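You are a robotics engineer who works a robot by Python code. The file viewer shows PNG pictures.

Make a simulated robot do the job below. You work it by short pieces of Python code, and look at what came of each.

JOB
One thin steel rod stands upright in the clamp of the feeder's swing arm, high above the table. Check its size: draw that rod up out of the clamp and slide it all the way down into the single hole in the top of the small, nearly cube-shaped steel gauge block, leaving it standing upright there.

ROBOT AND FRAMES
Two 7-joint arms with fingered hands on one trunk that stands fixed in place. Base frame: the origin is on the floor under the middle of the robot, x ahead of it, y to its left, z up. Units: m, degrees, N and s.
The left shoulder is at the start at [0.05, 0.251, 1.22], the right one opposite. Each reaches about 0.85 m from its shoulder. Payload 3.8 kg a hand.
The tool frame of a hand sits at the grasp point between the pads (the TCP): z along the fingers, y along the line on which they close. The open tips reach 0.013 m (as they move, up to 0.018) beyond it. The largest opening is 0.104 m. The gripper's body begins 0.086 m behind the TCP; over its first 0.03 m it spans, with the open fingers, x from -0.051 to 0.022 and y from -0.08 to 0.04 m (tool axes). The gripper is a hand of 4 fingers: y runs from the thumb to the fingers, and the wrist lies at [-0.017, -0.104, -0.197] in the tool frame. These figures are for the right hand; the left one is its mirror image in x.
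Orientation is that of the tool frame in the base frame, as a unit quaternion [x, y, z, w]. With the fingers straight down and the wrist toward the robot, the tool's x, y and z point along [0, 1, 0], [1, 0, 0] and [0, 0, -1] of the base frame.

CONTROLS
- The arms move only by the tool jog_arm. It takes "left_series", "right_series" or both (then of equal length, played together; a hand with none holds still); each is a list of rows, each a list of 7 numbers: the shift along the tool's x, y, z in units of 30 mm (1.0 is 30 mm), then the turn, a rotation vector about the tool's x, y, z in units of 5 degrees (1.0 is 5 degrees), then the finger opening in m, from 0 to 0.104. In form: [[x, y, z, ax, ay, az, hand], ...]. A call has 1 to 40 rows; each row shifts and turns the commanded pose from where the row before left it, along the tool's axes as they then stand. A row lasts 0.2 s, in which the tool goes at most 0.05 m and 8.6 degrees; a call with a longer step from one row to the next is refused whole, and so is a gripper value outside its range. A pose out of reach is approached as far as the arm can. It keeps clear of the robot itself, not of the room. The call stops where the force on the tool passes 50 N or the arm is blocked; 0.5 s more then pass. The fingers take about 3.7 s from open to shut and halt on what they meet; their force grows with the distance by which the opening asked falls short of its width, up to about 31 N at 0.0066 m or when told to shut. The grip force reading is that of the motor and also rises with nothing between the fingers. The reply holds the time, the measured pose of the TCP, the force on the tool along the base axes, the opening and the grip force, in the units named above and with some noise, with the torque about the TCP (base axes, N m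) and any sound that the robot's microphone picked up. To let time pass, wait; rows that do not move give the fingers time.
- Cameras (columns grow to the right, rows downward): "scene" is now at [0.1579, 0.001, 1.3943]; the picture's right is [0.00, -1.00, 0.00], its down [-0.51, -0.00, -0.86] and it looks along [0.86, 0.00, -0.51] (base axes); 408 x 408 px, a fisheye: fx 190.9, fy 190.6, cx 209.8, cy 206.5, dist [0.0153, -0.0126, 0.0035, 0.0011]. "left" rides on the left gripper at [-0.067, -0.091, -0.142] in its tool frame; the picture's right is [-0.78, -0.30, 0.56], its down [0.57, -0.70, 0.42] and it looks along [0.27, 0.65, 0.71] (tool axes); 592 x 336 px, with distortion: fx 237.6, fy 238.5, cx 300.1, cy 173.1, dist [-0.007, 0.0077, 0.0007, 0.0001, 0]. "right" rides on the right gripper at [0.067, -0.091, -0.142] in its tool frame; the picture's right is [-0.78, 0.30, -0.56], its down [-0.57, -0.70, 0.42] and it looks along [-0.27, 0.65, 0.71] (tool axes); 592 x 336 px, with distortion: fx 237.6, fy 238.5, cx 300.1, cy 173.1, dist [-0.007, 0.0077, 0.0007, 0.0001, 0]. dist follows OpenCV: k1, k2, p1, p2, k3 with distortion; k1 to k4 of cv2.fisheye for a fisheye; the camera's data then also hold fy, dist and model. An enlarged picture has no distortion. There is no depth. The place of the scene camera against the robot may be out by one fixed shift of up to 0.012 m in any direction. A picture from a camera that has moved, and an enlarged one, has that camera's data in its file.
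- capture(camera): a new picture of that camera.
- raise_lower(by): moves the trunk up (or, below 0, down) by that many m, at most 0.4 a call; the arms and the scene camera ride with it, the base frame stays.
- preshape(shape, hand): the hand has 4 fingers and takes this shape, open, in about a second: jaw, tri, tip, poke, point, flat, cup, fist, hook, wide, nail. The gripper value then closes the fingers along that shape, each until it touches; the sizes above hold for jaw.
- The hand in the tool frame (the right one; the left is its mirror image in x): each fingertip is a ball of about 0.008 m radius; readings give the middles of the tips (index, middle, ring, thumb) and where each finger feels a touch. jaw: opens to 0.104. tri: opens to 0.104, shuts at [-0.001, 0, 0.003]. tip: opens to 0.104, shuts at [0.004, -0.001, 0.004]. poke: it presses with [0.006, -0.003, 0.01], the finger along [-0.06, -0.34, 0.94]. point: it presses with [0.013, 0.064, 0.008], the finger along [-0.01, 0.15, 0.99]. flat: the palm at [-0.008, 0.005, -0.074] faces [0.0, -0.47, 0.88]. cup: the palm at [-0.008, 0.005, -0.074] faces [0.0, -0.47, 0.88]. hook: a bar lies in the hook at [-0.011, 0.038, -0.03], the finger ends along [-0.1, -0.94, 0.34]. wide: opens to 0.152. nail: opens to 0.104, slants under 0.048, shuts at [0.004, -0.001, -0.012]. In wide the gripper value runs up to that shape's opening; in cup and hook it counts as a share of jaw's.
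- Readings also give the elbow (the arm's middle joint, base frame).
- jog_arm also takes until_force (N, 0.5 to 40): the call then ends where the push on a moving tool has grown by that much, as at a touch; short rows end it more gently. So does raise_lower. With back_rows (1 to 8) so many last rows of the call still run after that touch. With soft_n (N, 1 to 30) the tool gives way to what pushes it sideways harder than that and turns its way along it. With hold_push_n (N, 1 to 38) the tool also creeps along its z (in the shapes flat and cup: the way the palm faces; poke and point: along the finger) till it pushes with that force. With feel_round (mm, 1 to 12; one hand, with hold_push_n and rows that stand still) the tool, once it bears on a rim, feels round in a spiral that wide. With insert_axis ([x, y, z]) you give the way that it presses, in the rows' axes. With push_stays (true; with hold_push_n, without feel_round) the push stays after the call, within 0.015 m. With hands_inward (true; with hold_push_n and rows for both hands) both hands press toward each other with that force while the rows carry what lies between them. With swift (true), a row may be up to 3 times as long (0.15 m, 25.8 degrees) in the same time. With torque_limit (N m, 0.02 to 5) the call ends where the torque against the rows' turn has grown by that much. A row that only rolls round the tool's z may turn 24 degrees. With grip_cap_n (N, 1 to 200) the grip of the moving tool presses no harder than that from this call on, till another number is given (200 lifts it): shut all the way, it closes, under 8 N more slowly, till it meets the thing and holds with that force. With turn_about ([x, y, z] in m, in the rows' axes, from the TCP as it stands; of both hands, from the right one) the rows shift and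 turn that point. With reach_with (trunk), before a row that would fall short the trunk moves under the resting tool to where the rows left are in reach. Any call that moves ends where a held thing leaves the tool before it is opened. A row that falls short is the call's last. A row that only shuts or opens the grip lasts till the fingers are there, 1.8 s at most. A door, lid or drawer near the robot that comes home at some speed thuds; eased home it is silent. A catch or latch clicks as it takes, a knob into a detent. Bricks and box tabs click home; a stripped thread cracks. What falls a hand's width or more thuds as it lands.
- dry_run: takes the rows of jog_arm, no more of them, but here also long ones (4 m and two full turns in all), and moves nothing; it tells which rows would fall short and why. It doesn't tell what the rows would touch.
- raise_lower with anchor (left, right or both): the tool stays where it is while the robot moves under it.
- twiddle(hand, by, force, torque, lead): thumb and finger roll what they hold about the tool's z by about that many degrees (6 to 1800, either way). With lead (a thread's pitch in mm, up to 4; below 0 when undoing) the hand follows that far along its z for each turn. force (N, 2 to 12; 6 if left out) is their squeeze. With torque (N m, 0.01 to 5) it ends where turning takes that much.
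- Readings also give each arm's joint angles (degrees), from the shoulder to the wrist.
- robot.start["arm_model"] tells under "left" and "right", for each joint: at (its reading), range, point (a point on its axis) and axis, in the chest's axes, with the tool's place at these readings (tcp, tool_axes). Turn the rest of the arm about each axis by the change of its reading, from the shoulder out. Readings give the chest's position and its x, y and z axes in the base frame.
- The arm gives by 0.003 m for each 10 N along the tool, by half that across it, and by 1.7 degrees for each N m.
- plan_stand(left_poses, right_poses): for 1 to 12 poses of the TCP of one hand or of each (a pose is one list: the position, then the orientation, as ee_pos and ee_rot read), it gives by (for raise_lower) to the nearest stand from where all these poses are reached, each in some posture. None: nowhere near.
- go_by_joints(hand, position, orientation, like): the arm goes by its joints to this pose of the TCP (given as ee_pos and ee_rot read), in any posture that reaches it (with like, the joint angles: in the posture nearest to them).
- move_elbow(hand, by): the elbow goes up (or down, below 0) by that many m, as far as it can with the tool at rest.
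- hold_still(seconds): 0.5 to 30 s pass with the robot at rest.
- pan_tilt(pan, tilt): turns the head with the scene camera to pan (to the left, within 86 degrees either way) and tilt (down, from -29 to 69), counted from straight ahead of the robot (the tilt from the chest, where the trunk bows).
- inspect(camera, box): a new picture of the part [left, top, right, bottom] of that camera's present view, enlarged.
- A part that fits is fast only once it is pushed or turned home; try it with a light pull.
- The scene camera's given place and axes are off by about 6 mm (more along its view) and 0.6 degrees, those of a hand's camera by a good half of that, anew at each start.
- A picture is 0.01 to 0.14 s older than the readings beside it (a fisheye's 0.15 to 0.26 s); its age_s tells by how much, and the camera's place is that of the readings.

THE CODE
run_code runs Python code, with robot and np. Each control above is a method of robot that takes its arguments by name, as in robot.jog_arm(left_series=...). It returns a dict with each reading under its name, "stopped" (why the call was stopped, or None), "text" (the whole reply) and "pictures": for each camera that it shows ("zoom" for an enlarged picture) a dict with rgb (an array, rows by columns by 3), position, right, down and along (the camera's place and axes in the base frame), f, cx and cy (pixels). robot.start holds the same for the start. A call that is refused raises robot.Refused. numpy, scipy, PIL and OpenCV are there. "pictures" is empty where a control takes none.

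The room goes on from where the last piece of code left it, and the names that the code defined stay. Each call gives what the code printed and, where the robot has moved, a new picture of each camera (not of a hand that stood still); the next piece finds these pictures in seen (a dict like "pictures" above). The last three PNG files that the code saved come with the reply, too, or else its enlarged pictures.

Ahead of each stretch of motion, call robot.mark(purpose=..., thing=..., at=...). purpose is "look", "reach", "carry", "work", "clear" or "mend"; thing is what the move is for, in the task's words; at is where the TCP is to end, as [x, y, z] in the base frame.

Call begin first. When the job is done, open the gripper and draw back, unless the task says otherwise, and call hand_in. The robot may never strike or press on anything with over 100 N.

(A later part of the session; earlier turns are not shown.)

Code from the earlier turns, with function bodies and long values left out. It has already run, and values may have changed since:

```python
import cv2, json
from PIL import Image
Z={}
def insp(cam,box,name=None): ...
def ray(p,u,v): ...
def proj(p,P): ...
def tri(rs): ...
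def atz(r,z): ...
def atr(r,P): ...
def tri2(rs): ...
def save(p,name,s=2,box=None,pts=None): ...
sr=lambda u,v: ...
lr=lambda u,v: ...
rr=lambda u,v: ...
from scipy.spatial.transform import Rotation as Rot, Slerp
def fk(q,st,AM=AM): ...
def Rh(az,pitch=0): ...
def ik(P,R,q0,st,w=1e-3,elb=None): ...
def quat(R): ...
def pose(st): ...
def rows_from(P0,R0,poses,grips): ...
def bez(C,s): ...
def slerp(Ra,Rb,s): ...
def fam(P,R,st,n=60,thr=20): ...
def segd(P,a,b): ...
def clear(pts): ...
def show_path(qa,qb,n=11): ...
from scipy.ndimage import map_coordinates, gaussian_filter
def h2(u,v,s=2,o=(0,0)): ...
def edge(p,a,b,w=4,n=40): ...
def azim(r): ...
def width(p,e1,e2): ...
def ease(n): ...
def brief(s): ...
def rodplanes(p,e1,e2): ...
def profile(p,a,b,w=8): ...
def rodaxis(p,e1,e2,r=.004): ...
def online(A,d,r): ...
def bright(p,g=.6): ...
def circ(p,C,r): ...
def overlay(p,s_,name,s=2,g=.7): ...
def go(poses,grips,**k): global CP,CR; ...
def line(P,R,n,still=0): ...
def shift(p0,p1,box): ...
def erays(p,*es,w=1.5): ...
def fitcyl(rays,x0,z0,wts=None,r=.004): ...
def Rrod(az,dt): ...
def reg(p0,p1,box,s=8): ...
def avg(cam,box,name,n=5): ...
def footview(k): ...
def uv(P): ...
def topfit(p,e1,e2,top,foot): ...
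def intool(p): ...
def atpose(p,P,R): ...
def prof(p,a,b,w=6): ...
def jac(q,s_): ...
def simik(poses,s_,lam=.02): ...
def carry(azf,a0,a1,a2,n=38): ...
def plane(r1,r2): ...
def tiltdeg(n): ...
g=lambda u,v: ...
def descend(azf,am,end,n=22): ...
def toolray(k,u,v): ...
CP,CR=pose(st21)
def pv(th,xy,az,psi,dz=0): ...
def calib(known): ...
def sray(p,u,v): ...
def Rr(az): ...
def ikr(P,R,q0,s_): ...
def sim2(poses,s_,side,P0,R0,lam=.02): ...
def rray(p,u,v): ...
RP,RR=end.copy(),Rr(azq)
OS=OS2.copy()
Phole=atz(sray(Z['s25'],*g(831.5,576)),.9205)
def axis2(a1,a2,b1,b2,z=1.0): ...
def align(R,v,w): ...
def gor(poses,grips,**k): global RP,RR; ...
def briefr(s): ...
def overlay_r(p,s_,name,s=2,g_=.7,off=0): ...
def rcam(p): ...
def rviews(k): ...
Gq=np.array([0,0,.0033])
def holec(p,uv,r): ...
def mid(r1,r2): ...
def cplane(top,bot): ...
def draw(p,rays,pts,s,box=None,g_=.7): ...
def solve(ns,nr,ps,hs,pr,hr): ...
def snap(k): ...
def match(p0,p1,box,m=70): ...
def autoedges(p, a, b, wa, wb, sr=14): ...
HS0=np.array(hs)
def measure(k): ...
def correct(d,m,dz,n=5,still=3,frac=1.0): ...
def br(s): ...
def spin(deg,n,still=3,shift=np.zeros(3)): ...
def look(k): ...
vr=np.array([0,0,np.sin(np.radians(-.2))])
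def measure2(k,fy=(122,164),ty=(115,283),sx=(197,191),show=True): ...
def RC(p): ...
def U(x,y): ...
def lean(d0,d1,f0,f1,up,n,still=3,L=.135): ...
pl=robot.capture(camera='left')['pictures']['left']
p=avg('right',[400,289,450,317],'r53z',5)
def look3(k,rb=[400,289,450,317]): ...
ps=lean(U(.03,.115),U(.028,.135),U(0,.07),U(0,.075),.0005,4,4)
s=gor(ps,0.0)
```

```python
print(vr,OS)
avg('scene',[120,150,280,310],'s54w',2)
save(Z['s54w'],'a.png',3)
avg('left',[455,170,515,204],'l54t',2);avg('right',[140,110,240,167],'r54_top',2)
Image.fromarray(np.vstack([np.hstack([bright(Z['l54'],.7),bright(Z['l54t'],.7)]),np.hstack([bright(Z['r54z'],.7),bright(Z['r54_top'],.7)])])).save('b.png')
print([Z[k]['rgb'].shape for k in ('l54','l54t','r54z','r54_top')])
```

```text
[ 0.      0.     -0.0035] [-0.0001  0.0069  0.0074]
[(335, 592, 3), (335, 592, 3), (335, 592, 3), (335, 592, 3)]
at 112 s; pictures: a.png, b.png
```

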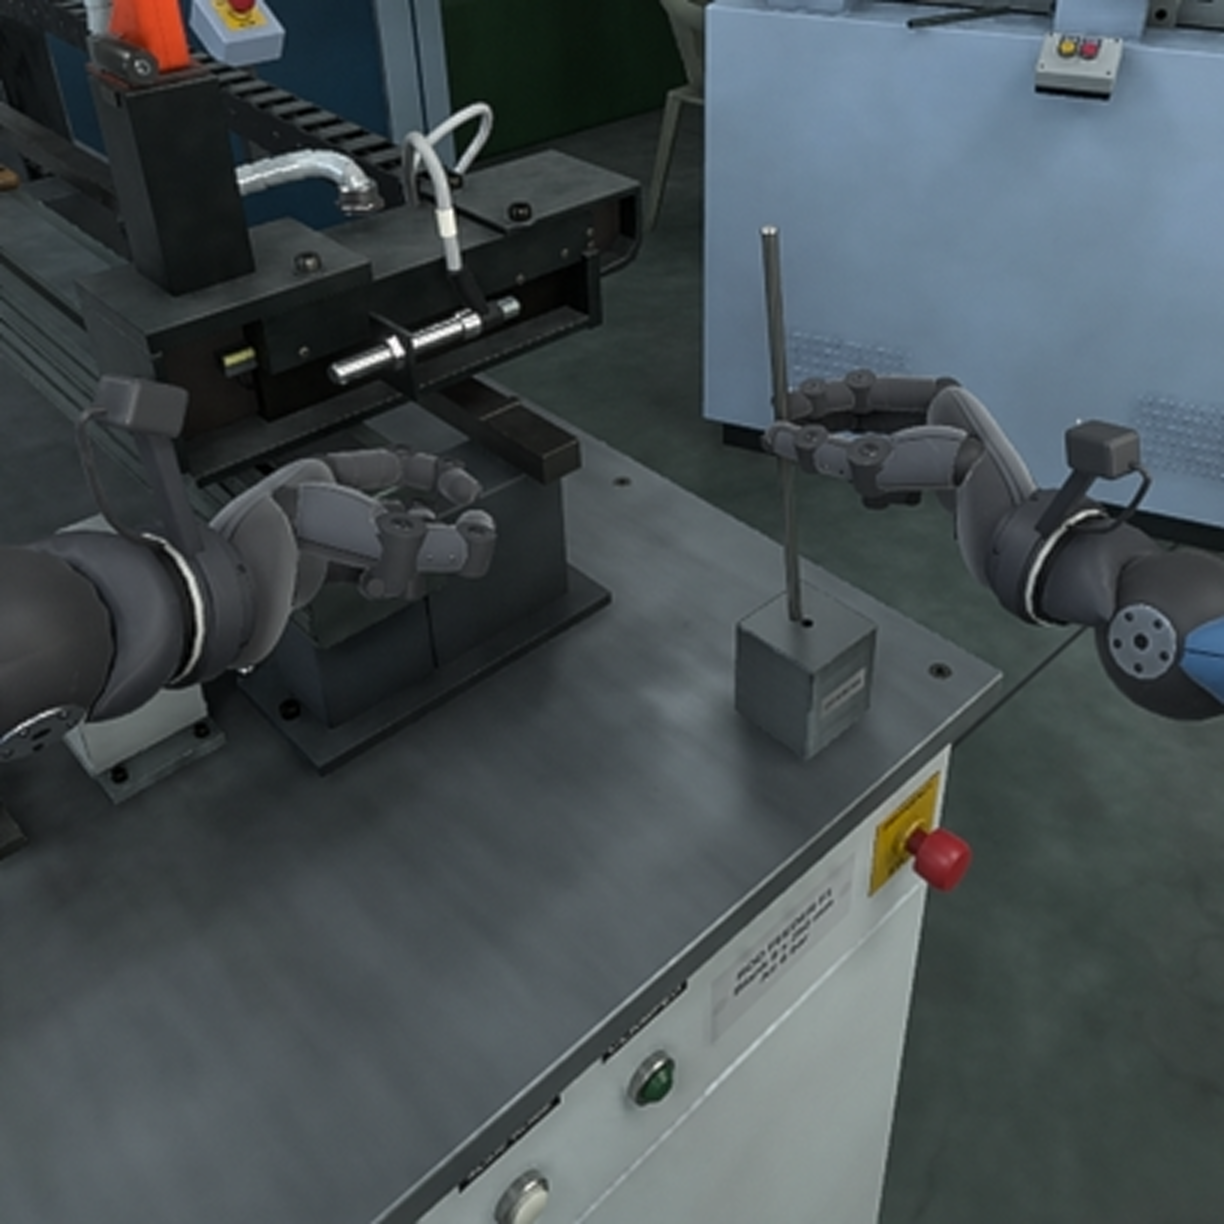

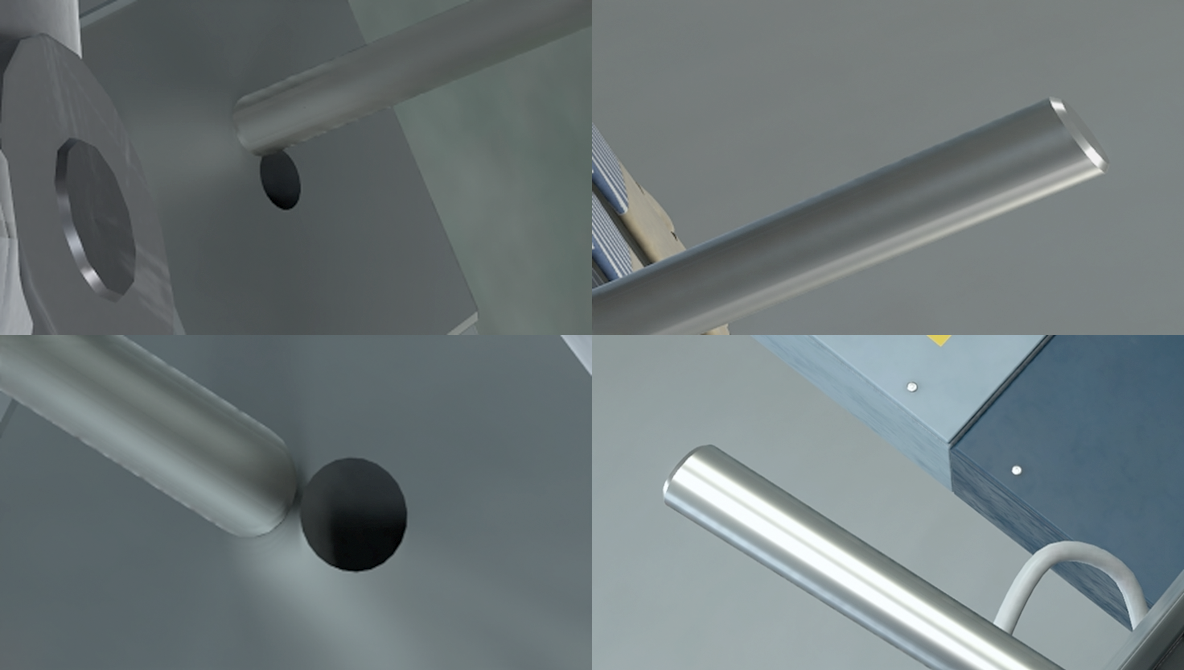

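```python
from scipy.optimize import least_squares
def rimfit(p,c0,azs,r=.00404,sr=.0007):
    # centre of the hole (in this camera's own frame, on z of Phole) from its dark-to-bright rim
    im=gaussian_filter(p['rgb'].astype(float).mean(2),.5);C=atz(ray(p,*c0),Phole[2])
    for it in range(2):
        pts=[]
        for a in np.radians(azs):
            rr=np.linspace(r-sr,r+sr,57);Q=C+rr[:,None]*np.array([np.cos(a),np.sin(a),0]);uv=proj(p,Q)
            v=np.gradient(map_coordinates(im,[uv[:,1],uv[:,0]],order=3));pts.append(Q[v.argmax(),:2])
        pts=np.array(pts);x=least_squares(lambda x:(np.linalg.norm(pts-x[:2],axis=1)-x[2])*1e3,[C[0],C[1],r],loss='soft_l1',f_scale=.05,x_scale=1e-3).x
        C=np.r_[x[:2],Phole[2]]
    return C,x[2]
Cl,rl=rimfit(Z['l54'],(280,179),np.arange(90,345,4));Cr,rr_=rimfit(Z['r54z'],(354,179),np.arange(0,360,4))
print(Cl-Phole,rl,Cr-Phole,rr_)
lb=autoedges(Z['l54'],(275,115),(385,69),65,68,6);lt=autoedges(Z['l54t'],(150,283),(450,153),84,90,8)
rb_=autoedges(Z['r54z'],(80,45),(220,132),112,106,8);rt=autoedges(Z['r54_top'],(130,160),(340,292),75,72,10)
nl=cplane(lt,lb);nr=cplane(rt,rb_)
d=np.cross(nl,nr);d/=np.linalg.norm(d);d*=np.sign(d[2]);print(d)
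m=np.linalg.solve(np.array([nl[:2],nr[:2]]),[nl@(Cl-Z['l54']['position']),nr@(Cr-Z['r54z']['position'])]);print('hole-axis',m*1e3)
def ring(C,d,r=.004):
    a=np.cross(d,[1,0,0]);a/=np.linalg.norm(a);b=np.cross(d,a);t=np.linspace(0,2*np.pi,24,endpoint=False)[:,None]
    return C+r*(np.cos(t)*a+np.sin(t)*b)
M=np.r_[m,0]
h=.0008
Image.fromarray(np.hstack([draw(Z['l54'],lb,proj(Z['l54'],ring(Cl-M+d*h,d)),4,[220,50,400,220]),draw(Z['r54z'],rb_,proj(Z['r54z'],ring(Cr-M+d*h,d)),4,[130,50,330,220])])).save('c.png')
print(s['left_ee_pos'],s['left_joint angles'] if 'left_joint angles' in s else [k for k in s.keys()])
```

```text
[-0.0014  0.0046  0.    ] 0.0038991656643378 [-0.005  -0.0045  0.    ] 0.003891722137147102
[-0.0139  0.1004  0.9949]
hole-axis [-4.0343 -6.461 ]
[0.6417, 0.1079, 1.0536] [60.6, 44.4, -62.8, 101.2, -145.4, 31.9, -50.9]
at 112 s; pictures: c.png
```

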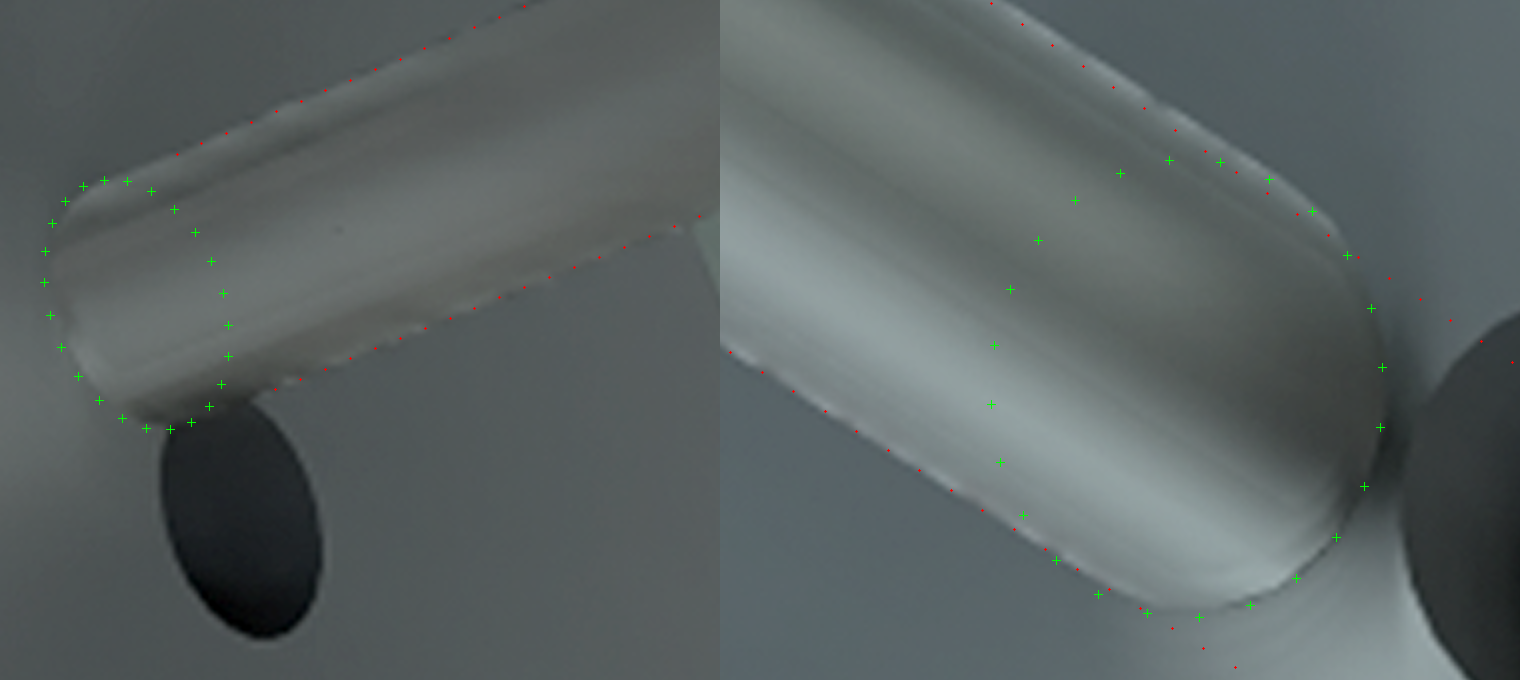

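```python
def footmove(d0,d1,dF,n,still=3,arc=0,L=.136):
    c=RP+RR@Gq;F=c-L*d0;rv=np.cross(d0,d1);rv=rv/max(np.linalg.norm(rv),1e-9)*np.arccos(np.clip(d0@d1,-1,1));o=[]
    for i,t in enumerate(ease(n)):
        Q=Rot.from_rotvec(rv*t).as_matrix()
        o.append((F+dF*t+np.array([0,0,arc*np.sin(np.pi*(i+1)/n)])+Q@(RP-F),Q@RR))
    return o+[o[-1]]*still
ua=np.array([np.cos(np.radians(75)),np.sin(np.radians(75)),0]);ub=np.array([ua[1],-ua[0],0])
d1=U(*(np.sin(np.radians(16))*ua[:2]))
ps=footmove(U(-.01,.096),d1,M-.0025*ua+[0,0,.0011],8,2,arc=.0015)
print(ps[-1][0]-RP)
dr=robot.dry_run(right_series=rows_from(RP,RR,ps,[0.0]*len(ps)));print(dr['text'])
```

```text
[ 0.0064  0.0144 -0.0029]
every row is in reach
right fingertips at the last pose, as now bent (base frame): [[0.738, -0.024, 1.058], [0.738, -0.029, 1.04], [0.704, -0.092, 1.038], [0.719, -0.022, 1.051]]
at 112 s; pictures: scene
```

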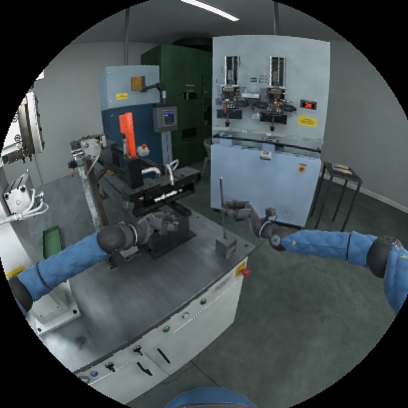

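```python
robot.mark(purpose="mend",thing="steel rod back over the gauge block's hole",at=[float(x) for x in ps[-1][0]])
s=gor(ps,0.0)
briefr(s)
def look3(k,rb=[400,289,450,317]):
    avg('left',[303,247,353,275],'l%s'%k,4);avg('right',rb,'r%sz'%k,4)
    Image.fromarray(np.hstack([draw(Z['l%s'%k],[],[],4,[220,90,400,260]),draw(Z['r%sz'%k],[],[],2,[50,0,450,335])[:670].repeat(1,0)[np.minimum(np.arange(680),669)]])).save('c.png')
look3(55)
```

```text
stopped None t 114.2
  left_mean force: [-0.04, 0.19, 0.34]
  left_gripper_width: 0.022
  left_grasp_force: 0.0
  left_fingertips: [[-0.0091, 0.0181, -0.0127], [0.0111, -0.0043, -0.0461], [0.0298, -0.0077, -0.0537], [-0.0005, -0.0198, -0.0128]]
  right_ee_pos: [0.7293, -0.0263, 1.0512]
  right_ee_rot: [0.635, 0.471, 0.494, -0.361]
  right_contact_force: [-0.1, 0.8, -0.3]
  right_mean force: [0.01, 0.12, -1.0]
  right_moment: [0.0, 0.05, -0.01]
  right_gripper_width: 0.0038
  right_grasp_force: 6.7
  right_fingertips: [[0.0087, 0.0095, 0.0034], [-0.0107, 0.0096, 0.0045], [-0.0293, -0.004, -0.0635], [0.0001, -0.0109, 0.0024]]
  right_touch: [[0.0074, 0.0037, 0.0037], [-0.0106, 0.0037, 0.0038], -, [0.0002, -0.0042, 0.0032]]
  right_joint angles: [95.6, 23.1, -118.6, 71.2, -44.1, -18.1, -130.9]
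  right_elbow: [0.3559, -0.3514, 1.2111]
  chest position: [0.0348, 0.0005, 1.2214]
at 114 s; pictures: scene, right, c.png
```

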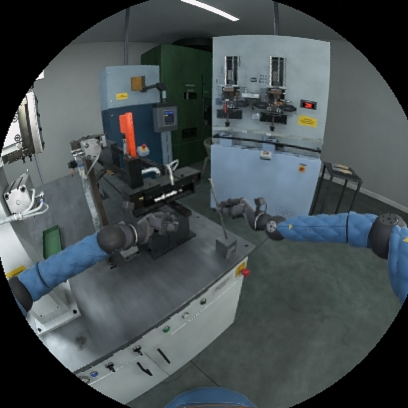

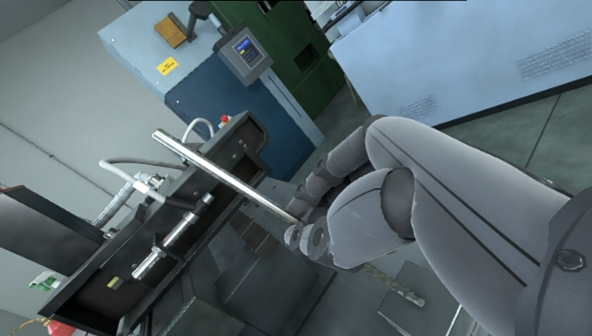

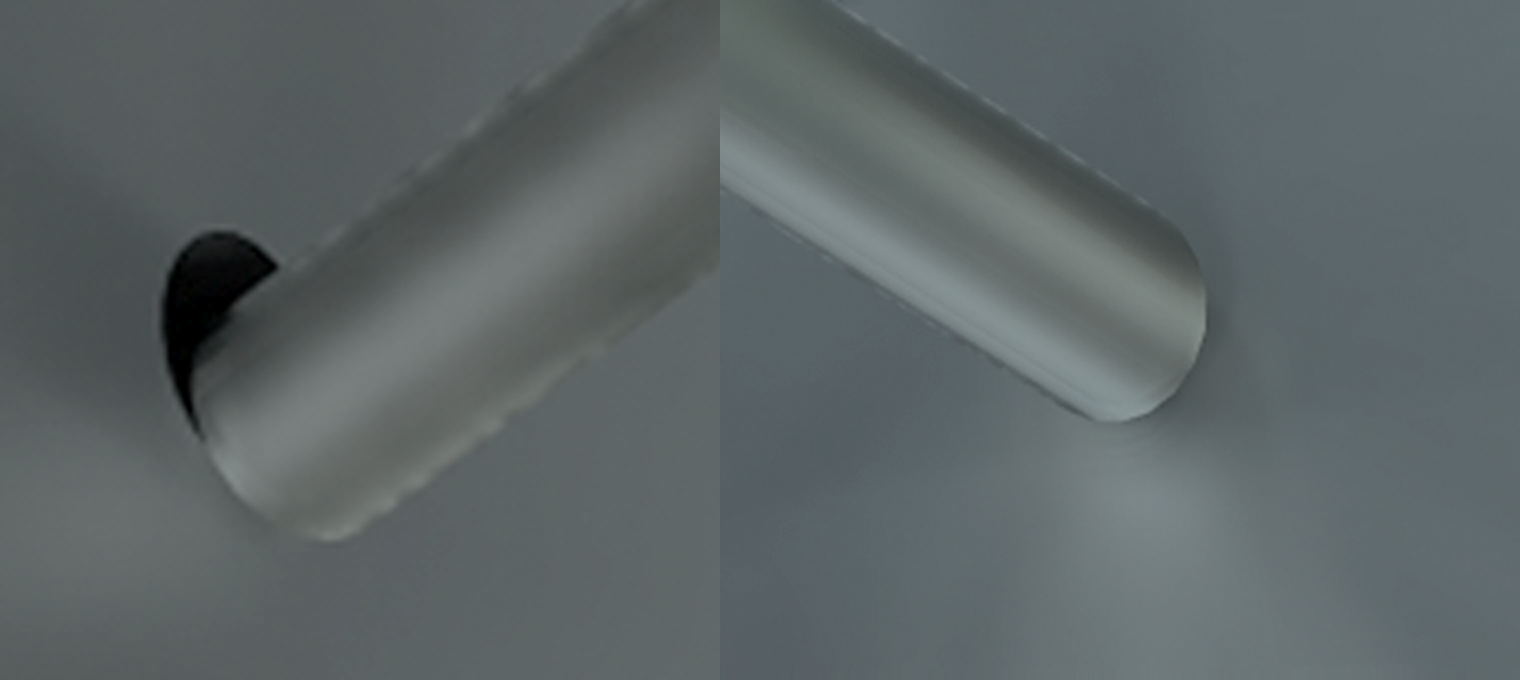

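```python
avg('scene',[210,220,244,254],'s55h',4);avg('right',[360,279,460,336],'r55_foot',4)
def sil_dist(p,X,d,uv,r=.0039):
    # signed pixel distance of image points from the outline of the rod whose full-width end ring is at X
    a=np.cross(d,[1,0,0]);a/=np.linalg.norm(a);b=np.cross(d,a);t=np.linspace(0,2*np.pi,120,endpoint=False)[:,None]
    R_=X+r*(np.cos(t)*a+np.sin(t)*b);H=cv2.convexHull(proj(p,np.vstack([R_,R_+d*.05])).astype(np.float32))
    return np.array([cv2.pointPolygonTest(H,(float(u),float(v)),True) for u,v in uv])
pl=Z['l55'];Cl,rl=rimfit(pl,(280,179),np.arange(0,120,3),r=.0039);print(Cl-Phole,rl)
uvl=[h2(u,v,4,(220,90)) for u,v in [(625,0),(512,90),(400,177),(277,268),(230,310),(197,362),(193,390),(202,436),(236,493),(280,530),(328,541),(368,523),(500,428),(606,353),(715,270)]]
res={}
for h in (.001,.0015,.002,.0025,.003):
    f=lambda x: sil_dist(pl,Cl+np.r_[x[:2]*1e-3,h],U(d1[0]+x[2]*.008,d1[1]+x[2]*.006),uvl)
    r_=least_squares(f,[-1,-2,0],diff_step=None,jac=lambda x:np.array([(f(x+e*.03)-f(x-e*.03))/.06 for e in np.eye(3)]).T);res[h]=r_.x;print(h,r_.x,np.std(r_.fun))
sh=Z['s55h'];ds,q2=match(Z['s29h'],sh,[95,260,295,395],8);hs=HS0+ds;Cs=atz(ray(sh,*hs),Phole[2]-OS[2]);print(ds)
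Image.fromarray(np.hstack([draw(sh,[],proj(sh,ring(Cs+np.r_[res[h][:2]*1e-3,h],d1)),12,[177,190,222,235]) for h in (.001,.002,.003)])).save('a.png')
save(Z['r55_foot'],'b.png',2)
```

```text
[-0.0014  0.0045  0.    ] 0.0039119851158595535
0.001 [-1.7616 -1.6434  0.6596] 0.4773696853459837
0.0015 [-2.106  -1.1562  0.6529] 0.46373848733675377
0.002 [-2.4505 -0.6692  0.6479] 0.45193889786093705
0.0025 [-2.795  -0.1821  0.6419] 0.4421524468912364
0.003 [-3.1393  0.305   0.6355] 0.4345422570797075
[0.0625 0.4375]
at 114 s; pictures: a.png, b.png
```

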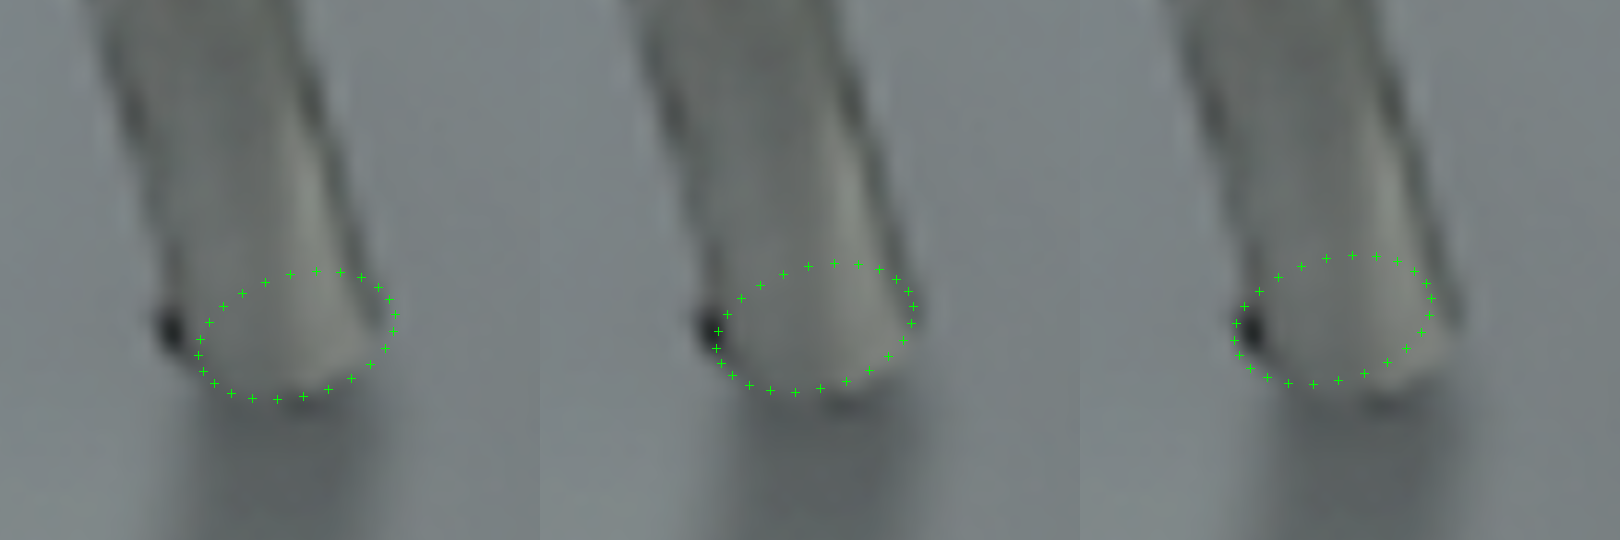

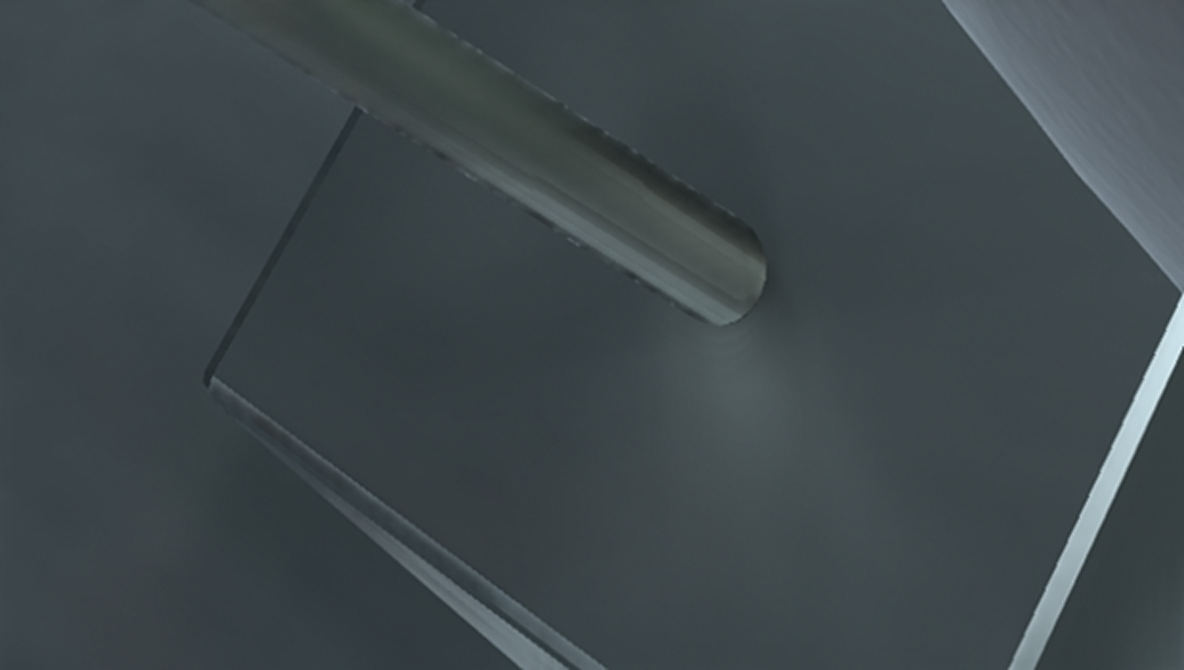

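```python
ps=footmove(d1,d1,.0017*ub+.0003*ua+[0,0,-.0006],3,2)
robot.mark(purpose="work",thing="steel rod into the gauge block's hole",at=[float(x) for x in ps[-1][0]])
s=gor(ps,0.0)
print(RP);briefr(s)
look3(56);sh=avg('scene',[210,220,244,254],'s56h',4)
Image.fromarray(np.hstack([draw(Z[k],[],[],12,[177,190,222,235]) for k in ('s29h','s55h','s56h')])).save('a.png')
```

```text
[ 0.7296 -0.0267  1.0506]
stopped None t 115.3
  left_mean force: [0.12, -0.03, 0.32]
  left_gripper_width: 0.022
  left_grasp_force: 0.1
  left_fingertips: [[-0.0091, 0.0181, -0.0127], [0.0111, -0.0043, -0.0461], [0.0298, -0.0077, -0.0537], [-0.0005, -0.0198, -0.0128]]
  right_ee_pos: [0.7297, -0.026, 1.0523]
  right_ee_rot: [0.635, 0.471, 0.494, -0.361]
  right_contact_force: [-0.3, 0.1, -1.4]
  right_mean force: [0.31, -0.31, -1.23]
  right_moment: [0.0, 0.02, 0.0]
  right_gripper_width: 0.0038
  right_grasp_force: 7.1
  right_fingertips: [[0.0087, 0.0095, 0.0034], [-0.0107, 0.0096, 0.0045], [-0.0293, -0.004, -0.0635], [0.0001, -0.0109, 0.0024]]
  right_touch: [[0.0085, 0.0042, 0.0047], [-0.0108, 0.0044, 0.0043], -, [-0.0003, -0.0039, 0.0027]]
  right_joint angles: [95.3, 22.9, -118.3, 70.6, -44.6, -17.7, -130.7]
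  right_elbow: [0.3589, -0.3523, 1.213]
  chest position: [0.0348, 0.0004, 1.2214]
at 115 s; pictures: scene, c.png, a.png
```

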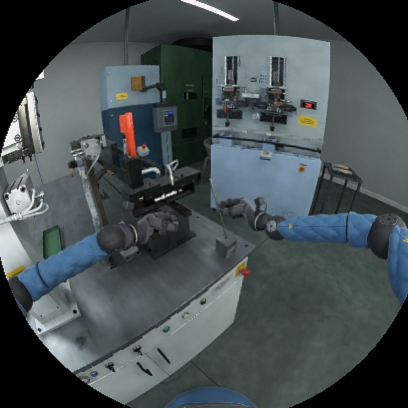

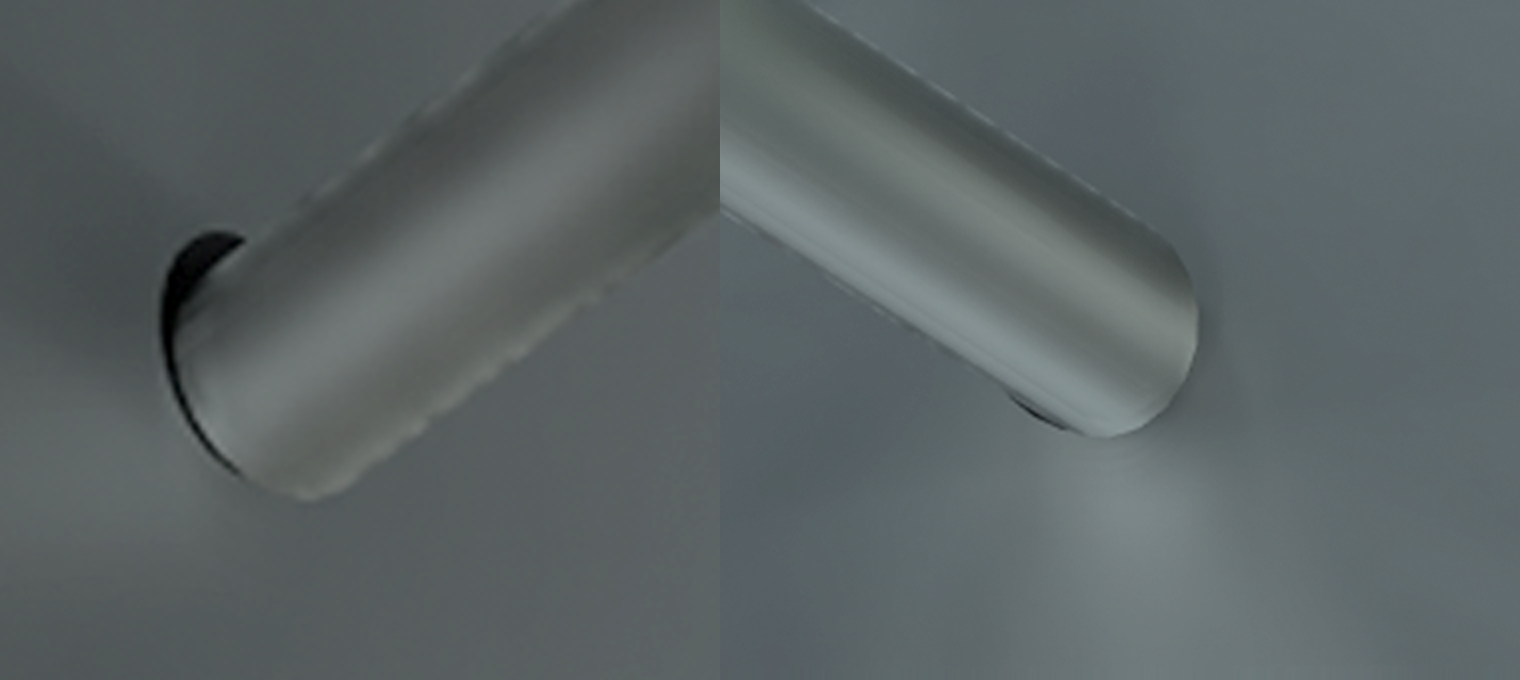

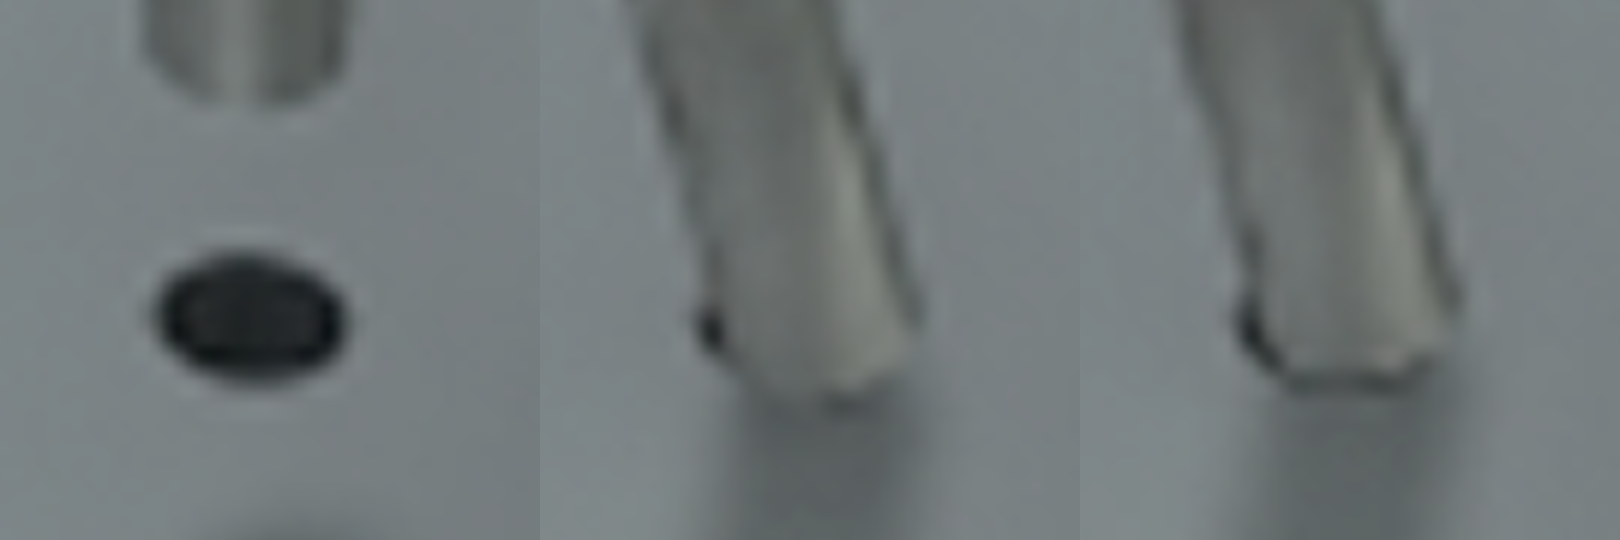

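```python
def fitL(k,pts,dd,hs_=(.0005,.001,.0015)):
    pl=Z['l%s'%k];uvl=[h2(u,v,4,(220,90)) for u,v in pts];res={}
    Cl,rl=rimfit(pl,(280,179),np.arange(30,170,3),r=.0039,sr=.0003);print(Cl-Phole,rl)
    for h in hs_:
        f=lambda x: sil_dist(pl,Cl+np.r_[x[:2]*1e-3,h],U(dd[0]+x[2]*.008,dd[1]+x[2]*.006),uvl)
        r_=least_squares(f,[-1,-1,0],jac=lambda x:np.array([(f(x+e*.03)-f(x-e*.03))/.06 for e in np.eye(3)]).T);res[h]=r_.x;print(h,r_.x,np.std(r_.fun))
    sh=Z['s%sh'%k];ds,q2=match(Z['s29h'],sh,[95,260,295,395],8);hs=HS0+ds;Cs=atz(ray(sh,*hs),Phole[2]-OS[2]);print(ds)
    Image.fromarray(np.hstack([draw(sh,[],proj(sh,ring(Cs+np.r_[res[h][:2]*1e-3,h],dd)),12,[177,190,222,235]) for h in hs_])).save('a.png')
    a,b=proj(sh,[Cs+np.r_[res[hs_[1]][:2]*1e-3,hs_[1]]+dd*t for t in (.07,.006)]);sb=autoedges(sh,a,b,18.8,16.8,4)
    n=plane(sb[0],sb[1])+plane(sb[2],sb[3]);n/=np.linalg.norm(n)
    e=[n@(Cs+np.r_[res[h][:2]*1e-3,h]-sh['position']) for h in hs_];t=-e[0]/(e[-1]-e[0]);X=np.r_[res[hs_[0]][:2],hs_[0]*1e3]*(1-t)+np.r_[res[hs_[-1]][:2],hs_[-1]*1e3]*t
    print('ring centre by scene edges',X);return X
X55=fitL(55,[(625,0),(512,90),(400,177),(277,268),(230,310),(197,362),(193,390),(202,436),(236,493),(280,530),(328,541),(368,523),(500,428),(606,353),(715,270)],d1,(.001,.0015,.002))
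X56=fitL(56,[(562,0),(470,72),(370,146),(246,242),(205,280),(177,320),(174,352),(186,400),(212,445),(243,477),(305,501),(352,482),(426,425),(525,355),(715,208)],d1,(.001,.0015,.002))
avg('right',[360,279,460,336],'r56_foot',4)
print('corner shift',match(Z['r55_foot'],Z['r56_foot'],[85,160,140,220],20),'foot shift',match(Z['r55_foot'],Z['r56_foot'],[330,100,390,170],20))
pr=Z['r56_foot'];Pc=atz(ray(pr,104,190),.9165);print(np.array([proj(pr,[Pc+e*1e-3])[0]-proj(pr,[Pc])[0] for e in np.eye(3)]))
Pc=atz(ray(pr,355,140),.9165);print(np.array([proj(pr,[Pc+e*1e-3])[0]-proj(pr,[Pc])[0] for e in np.eye(3)]))
```

```text
[-0.0014  0.0045  0.    ] 0.0038892484077245183
0.001 [-1.7672 -1.6638  0.6601] 0.4773630710044526
0.0015 [-2.1117 -1.1766  0.6539] 0.46376367291612725
0.002 [-2.4561 -0.6895  0.6479] 0.4519400298290257
[0.0625 0.4375]
ring centre by scene edges [-2.1876 -1.0692  1.6103]
[-0.0014  0.0046  0.    ] 0.003940934605506048
0.001 [-0.7979 -0.6722  0.651 ] 0.39534227098287217
0.0015 [-1.1444 -0.1871  0.6463] 0.40753202020055007
0.002 [-1.4911  0.298   0.6412] 0.4219241240462513
[-0.0625  0.4375]
ring centre by scene edges [-0.3246 -1.3345  0.3173]
corner shift (array([0.8125, 9.8125]), np.float32(0.9592785)) foot shift (array([-2.3125,  3.5625]), np.float32(0.986431))
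[[-1.1607 -6.3741]
 [-5.582   1.3652]
 [-2.8407 -2.5222]]
[[-2.2036 -6.7184]
 [-6.5249  1.5743]
 [-2.5696 -2.8359]]
at 115 s; pictures: a.png
```

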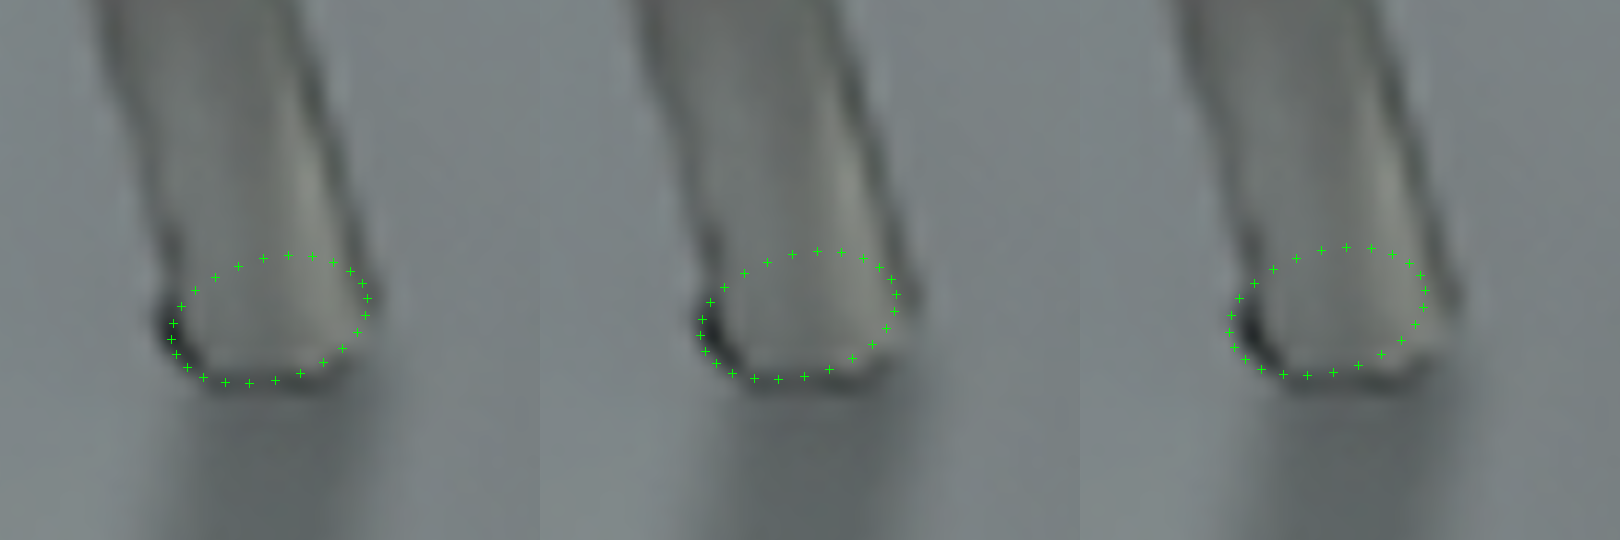

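```python
ps=footmove(d1,d1,.0035*ua+[0,0,-.0001],4,2)
robot.mark(purpose="work",thing="steel rod into the gauge block's hole",at=[float(x) for x in ps[-1][0]])
s=gor(ps,0.0)
print(RP);briefr(s)
look3(57);sh=avg('scene',[210,220,244,254],'s57h',4)
Image.fromarray(np.hstack([draw(Z[k],[],[],12,[177,190,222,235]) for k in ('s29h','s56h','s57h')])).save('a.png')
```

```text
[ 0.7305 -0.0233  1.0505]
stopped None t 116.6
  left_mean force: [-0.1, 0.01, 0.43]
  left_gripper_width: 0.022
  left_grasp_force: 0.0
  left_fingertips: [[-0.0091, 0.0181, -0.0127], [0.0111, -0.0043, -0.0461], [0.0298, -0.0077, -0.0537], [-0.0005, -0.0198, -0.0128]]
  right_ee_pos: [0.7293, -0.0219, 1.0517]
  right_ee_rot: [0.635, 0.471, 0.494, -0.361]
  right_contact_force: [-0.2, 0.2, -1.0]
  right_mean force: [0.35, 0.14, -0.92]
  right_moment: [-0.02, -0.02, 0.04]
  right_gripper_width: 0.0038
  right_grasp_force: 6.5
  right_fingertips: [[0.0087, 0.0095, 0.0034], [-0.0107, 0.0096, 0.0045], [-0.0293, -0.004, -0.0635], [0.0001, -0.0109, 0.0024]]
  right_touch: [[0.0082, 0.0036, 0.0037], [-0.011, 0.004, 0.0044], -, [-0.0001, -0.004, 0.0029]]
  right_joint angles: [95.3, 22.2, -118.4, 70.0, -44.2, -17.7, -130.7]
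  right_elbow: [0.3585, -0.3463, 1.2127]
  chest position: [0.0348, 0.0005, 1.2214]
at 117 s; pictures: scene, right, c.png, a.png
```

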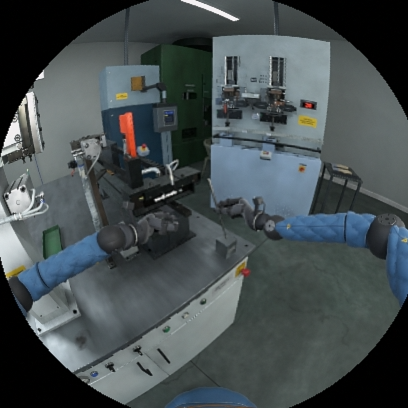

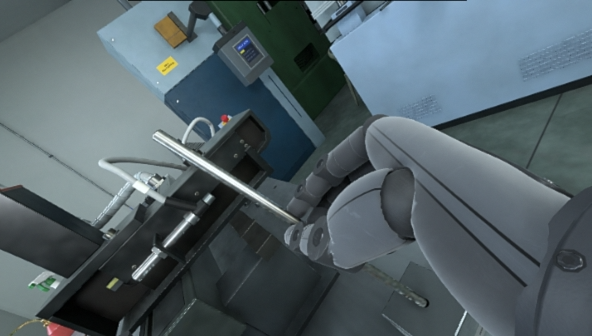

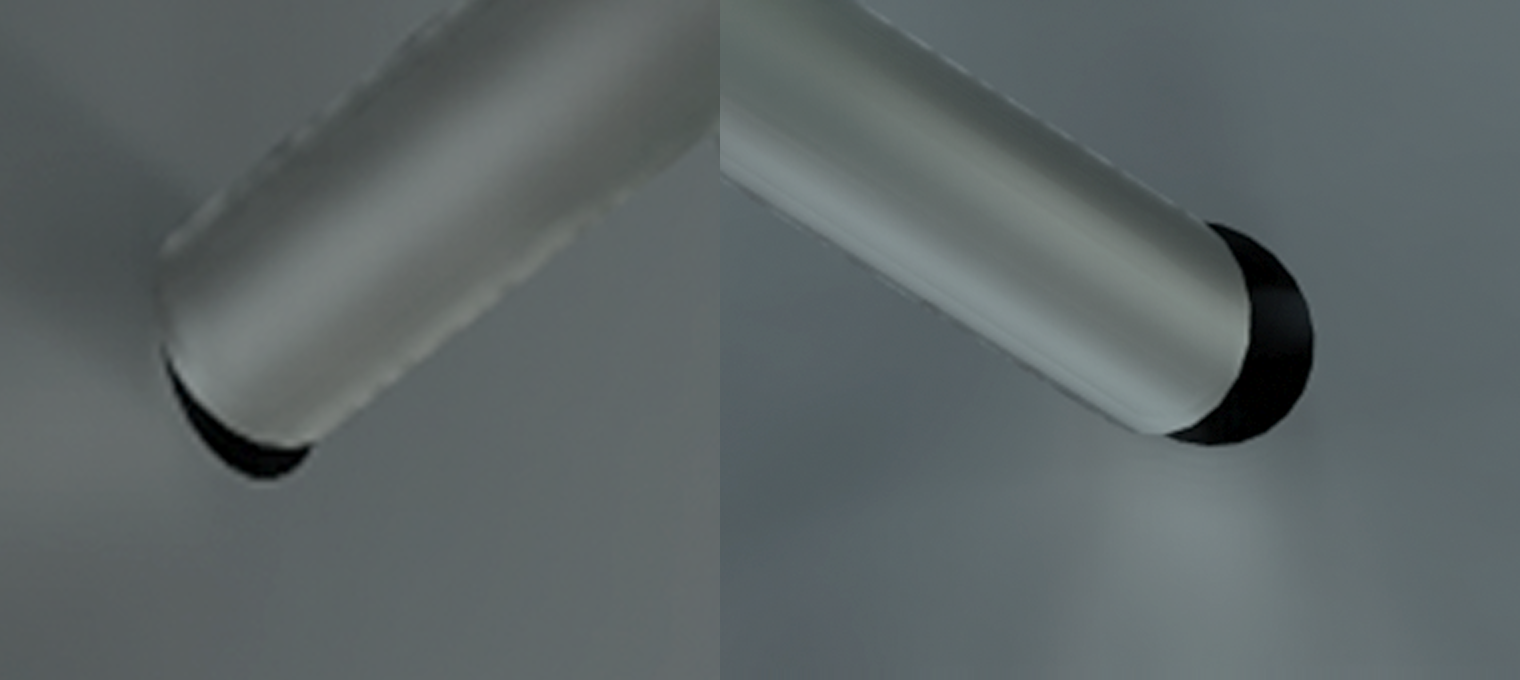

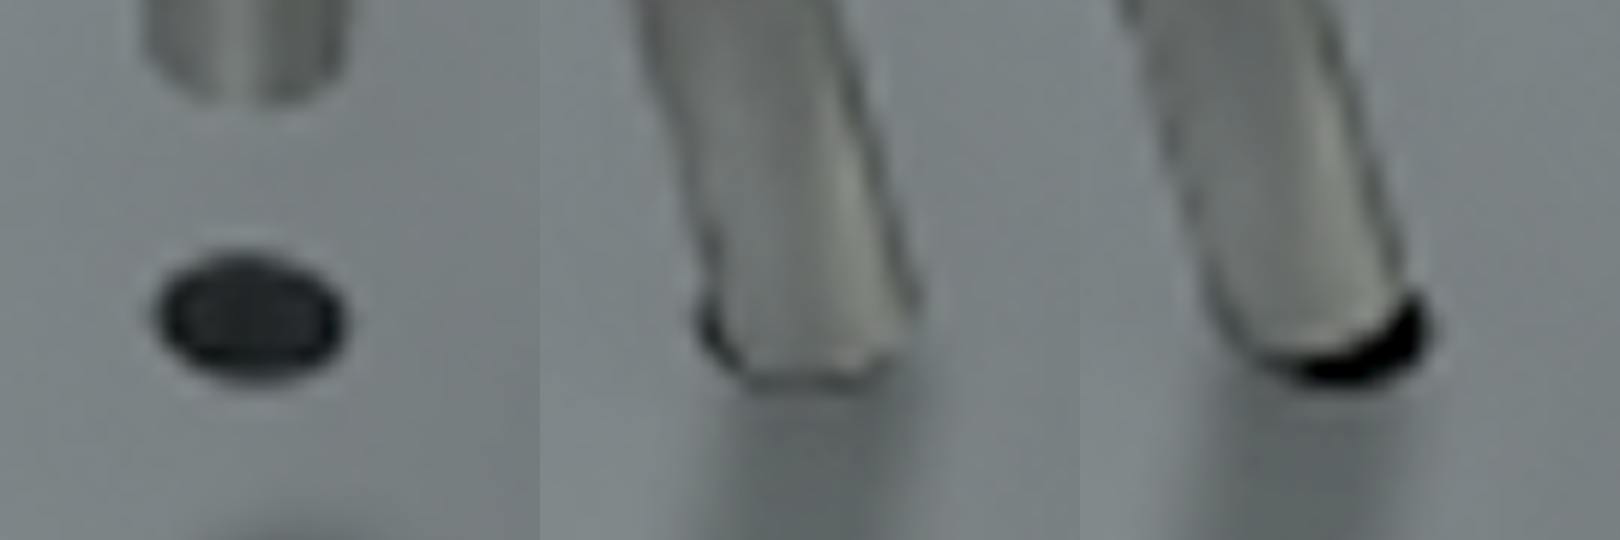

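```python
pl,pr=Z['l57'],Z['r57z']
Cl,rl=rimfit(pl,(280,179),np.arange(140,250,3),r=.0039,sr=.0003);print(Cl-Phole,rl)
Cl0=rimfit(Z['l54'],(280,179),np.arange(90,345,4))[0]
rp=np.array([atz(ray(pr,*h2(u-720,v,2,(50,0))),Phole[2])[:2] for u,v in [(1212,222),(1250,232),(1290,268),(1313,340),(1300,398),(1262,434),(1215,446),(1175,438)]])
x=least_squares(lambda x:np.linalg.norm(rp-x[:2],axis=1)*1e3-3.9,Phole[:2]+[-.005,-.002],x_scale=1e-3);print(x.x-Phole[:2],x.fun)
Cr,rr_=rimfit(pr,proj(pr,[np.r_[x.x,Phole[2]]])[0],np.arange(170,310,3),r=.0039,sr=.0003);print(Cr-Phole,rr_)
Cr=np.r_[x.x,Phole[2]];Cl=atz(ray(pl,*proj(Z['l54'],[Cl0])[0]),Phole[2])
uvl=[h2(u,v,4,(220,90)) for u,v in [(458,0),(370,73),(270,155),(175,232),(158,262),(157,305),(175,365),(215,415),(260,443),(300,446),(380,392),(490,306),(610,214),(715,135)]]
uvr=[h2(u-720,v,2,(50,0)) for u,v in [(866,0),(1000,88),(1130,172),(1205,222),(1238,262),(1250,315),(1240,370),(1205,417),(1165,434),(1130,428),(1020,365),(880,280),(722,183)]]
f=lambda x: np.r_[sil_dist(pl,Cl+x[:3]*1e-3,U(d1[0]+x[3]*.01,d1[1]+x[4]*.01),uvl),sil_dist(pr,Cr+x[:3]*1e-3,U(d1[0]+x[3]*.01,d1[1]+x[4]*.01),uvr)]
r_=least_squares(f,[0,0,1,0,0],jac=lambda x:np.array([(f(x+e*.03)-f(x-e*.03))/.06 for e in np.eye(5)]).T);print(r_.x,r_.fun.round(1),d1)
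avg('right',[360,279,460,336],'r57_foot',4)
print('corner shift',match(Z['r55_foot'],Z['r57_foot'],[85,160,140,220],50),'foot shift',match(Z['r55_foot'],Z['r57_foot'],[250,40,370,150],30))
```

```text
[-0.0014  0.0045  0.    ] 0.0038782382150006063
[-0.0025 -0.0039] [ 0.0438  0.1501  0.0598 -0.1016 -0.0212  0.0404  0.1055  0.0911]
[-0.0025 -0.0037  0.    ] 0.003992386223532723
[-0.0273  1.094   1.6766  0.7096  1.4226] [-0.4 -0.1 -0.  -0.2 -0.2  0.5  0.3  0.2 -0.4 -0.2  0.4  0.4  0.1 -0.4 -3.6 -2.4 -1.9 -1.  -0.   0.8  0.6 -0.5 -1.4 -0.4 -1.5 -2.3 -2.8] [0.0713 0.2662 0.9613]
corner shift (array([25.1875, 13.4375]), np.float32(0.95727545)) foot shift (array([6.4375, 0.5625]), np.float32(0.98008496))
at 117 s; pictures: 634_zoom.png, 635_zoom.png, 636_zoom.png
```

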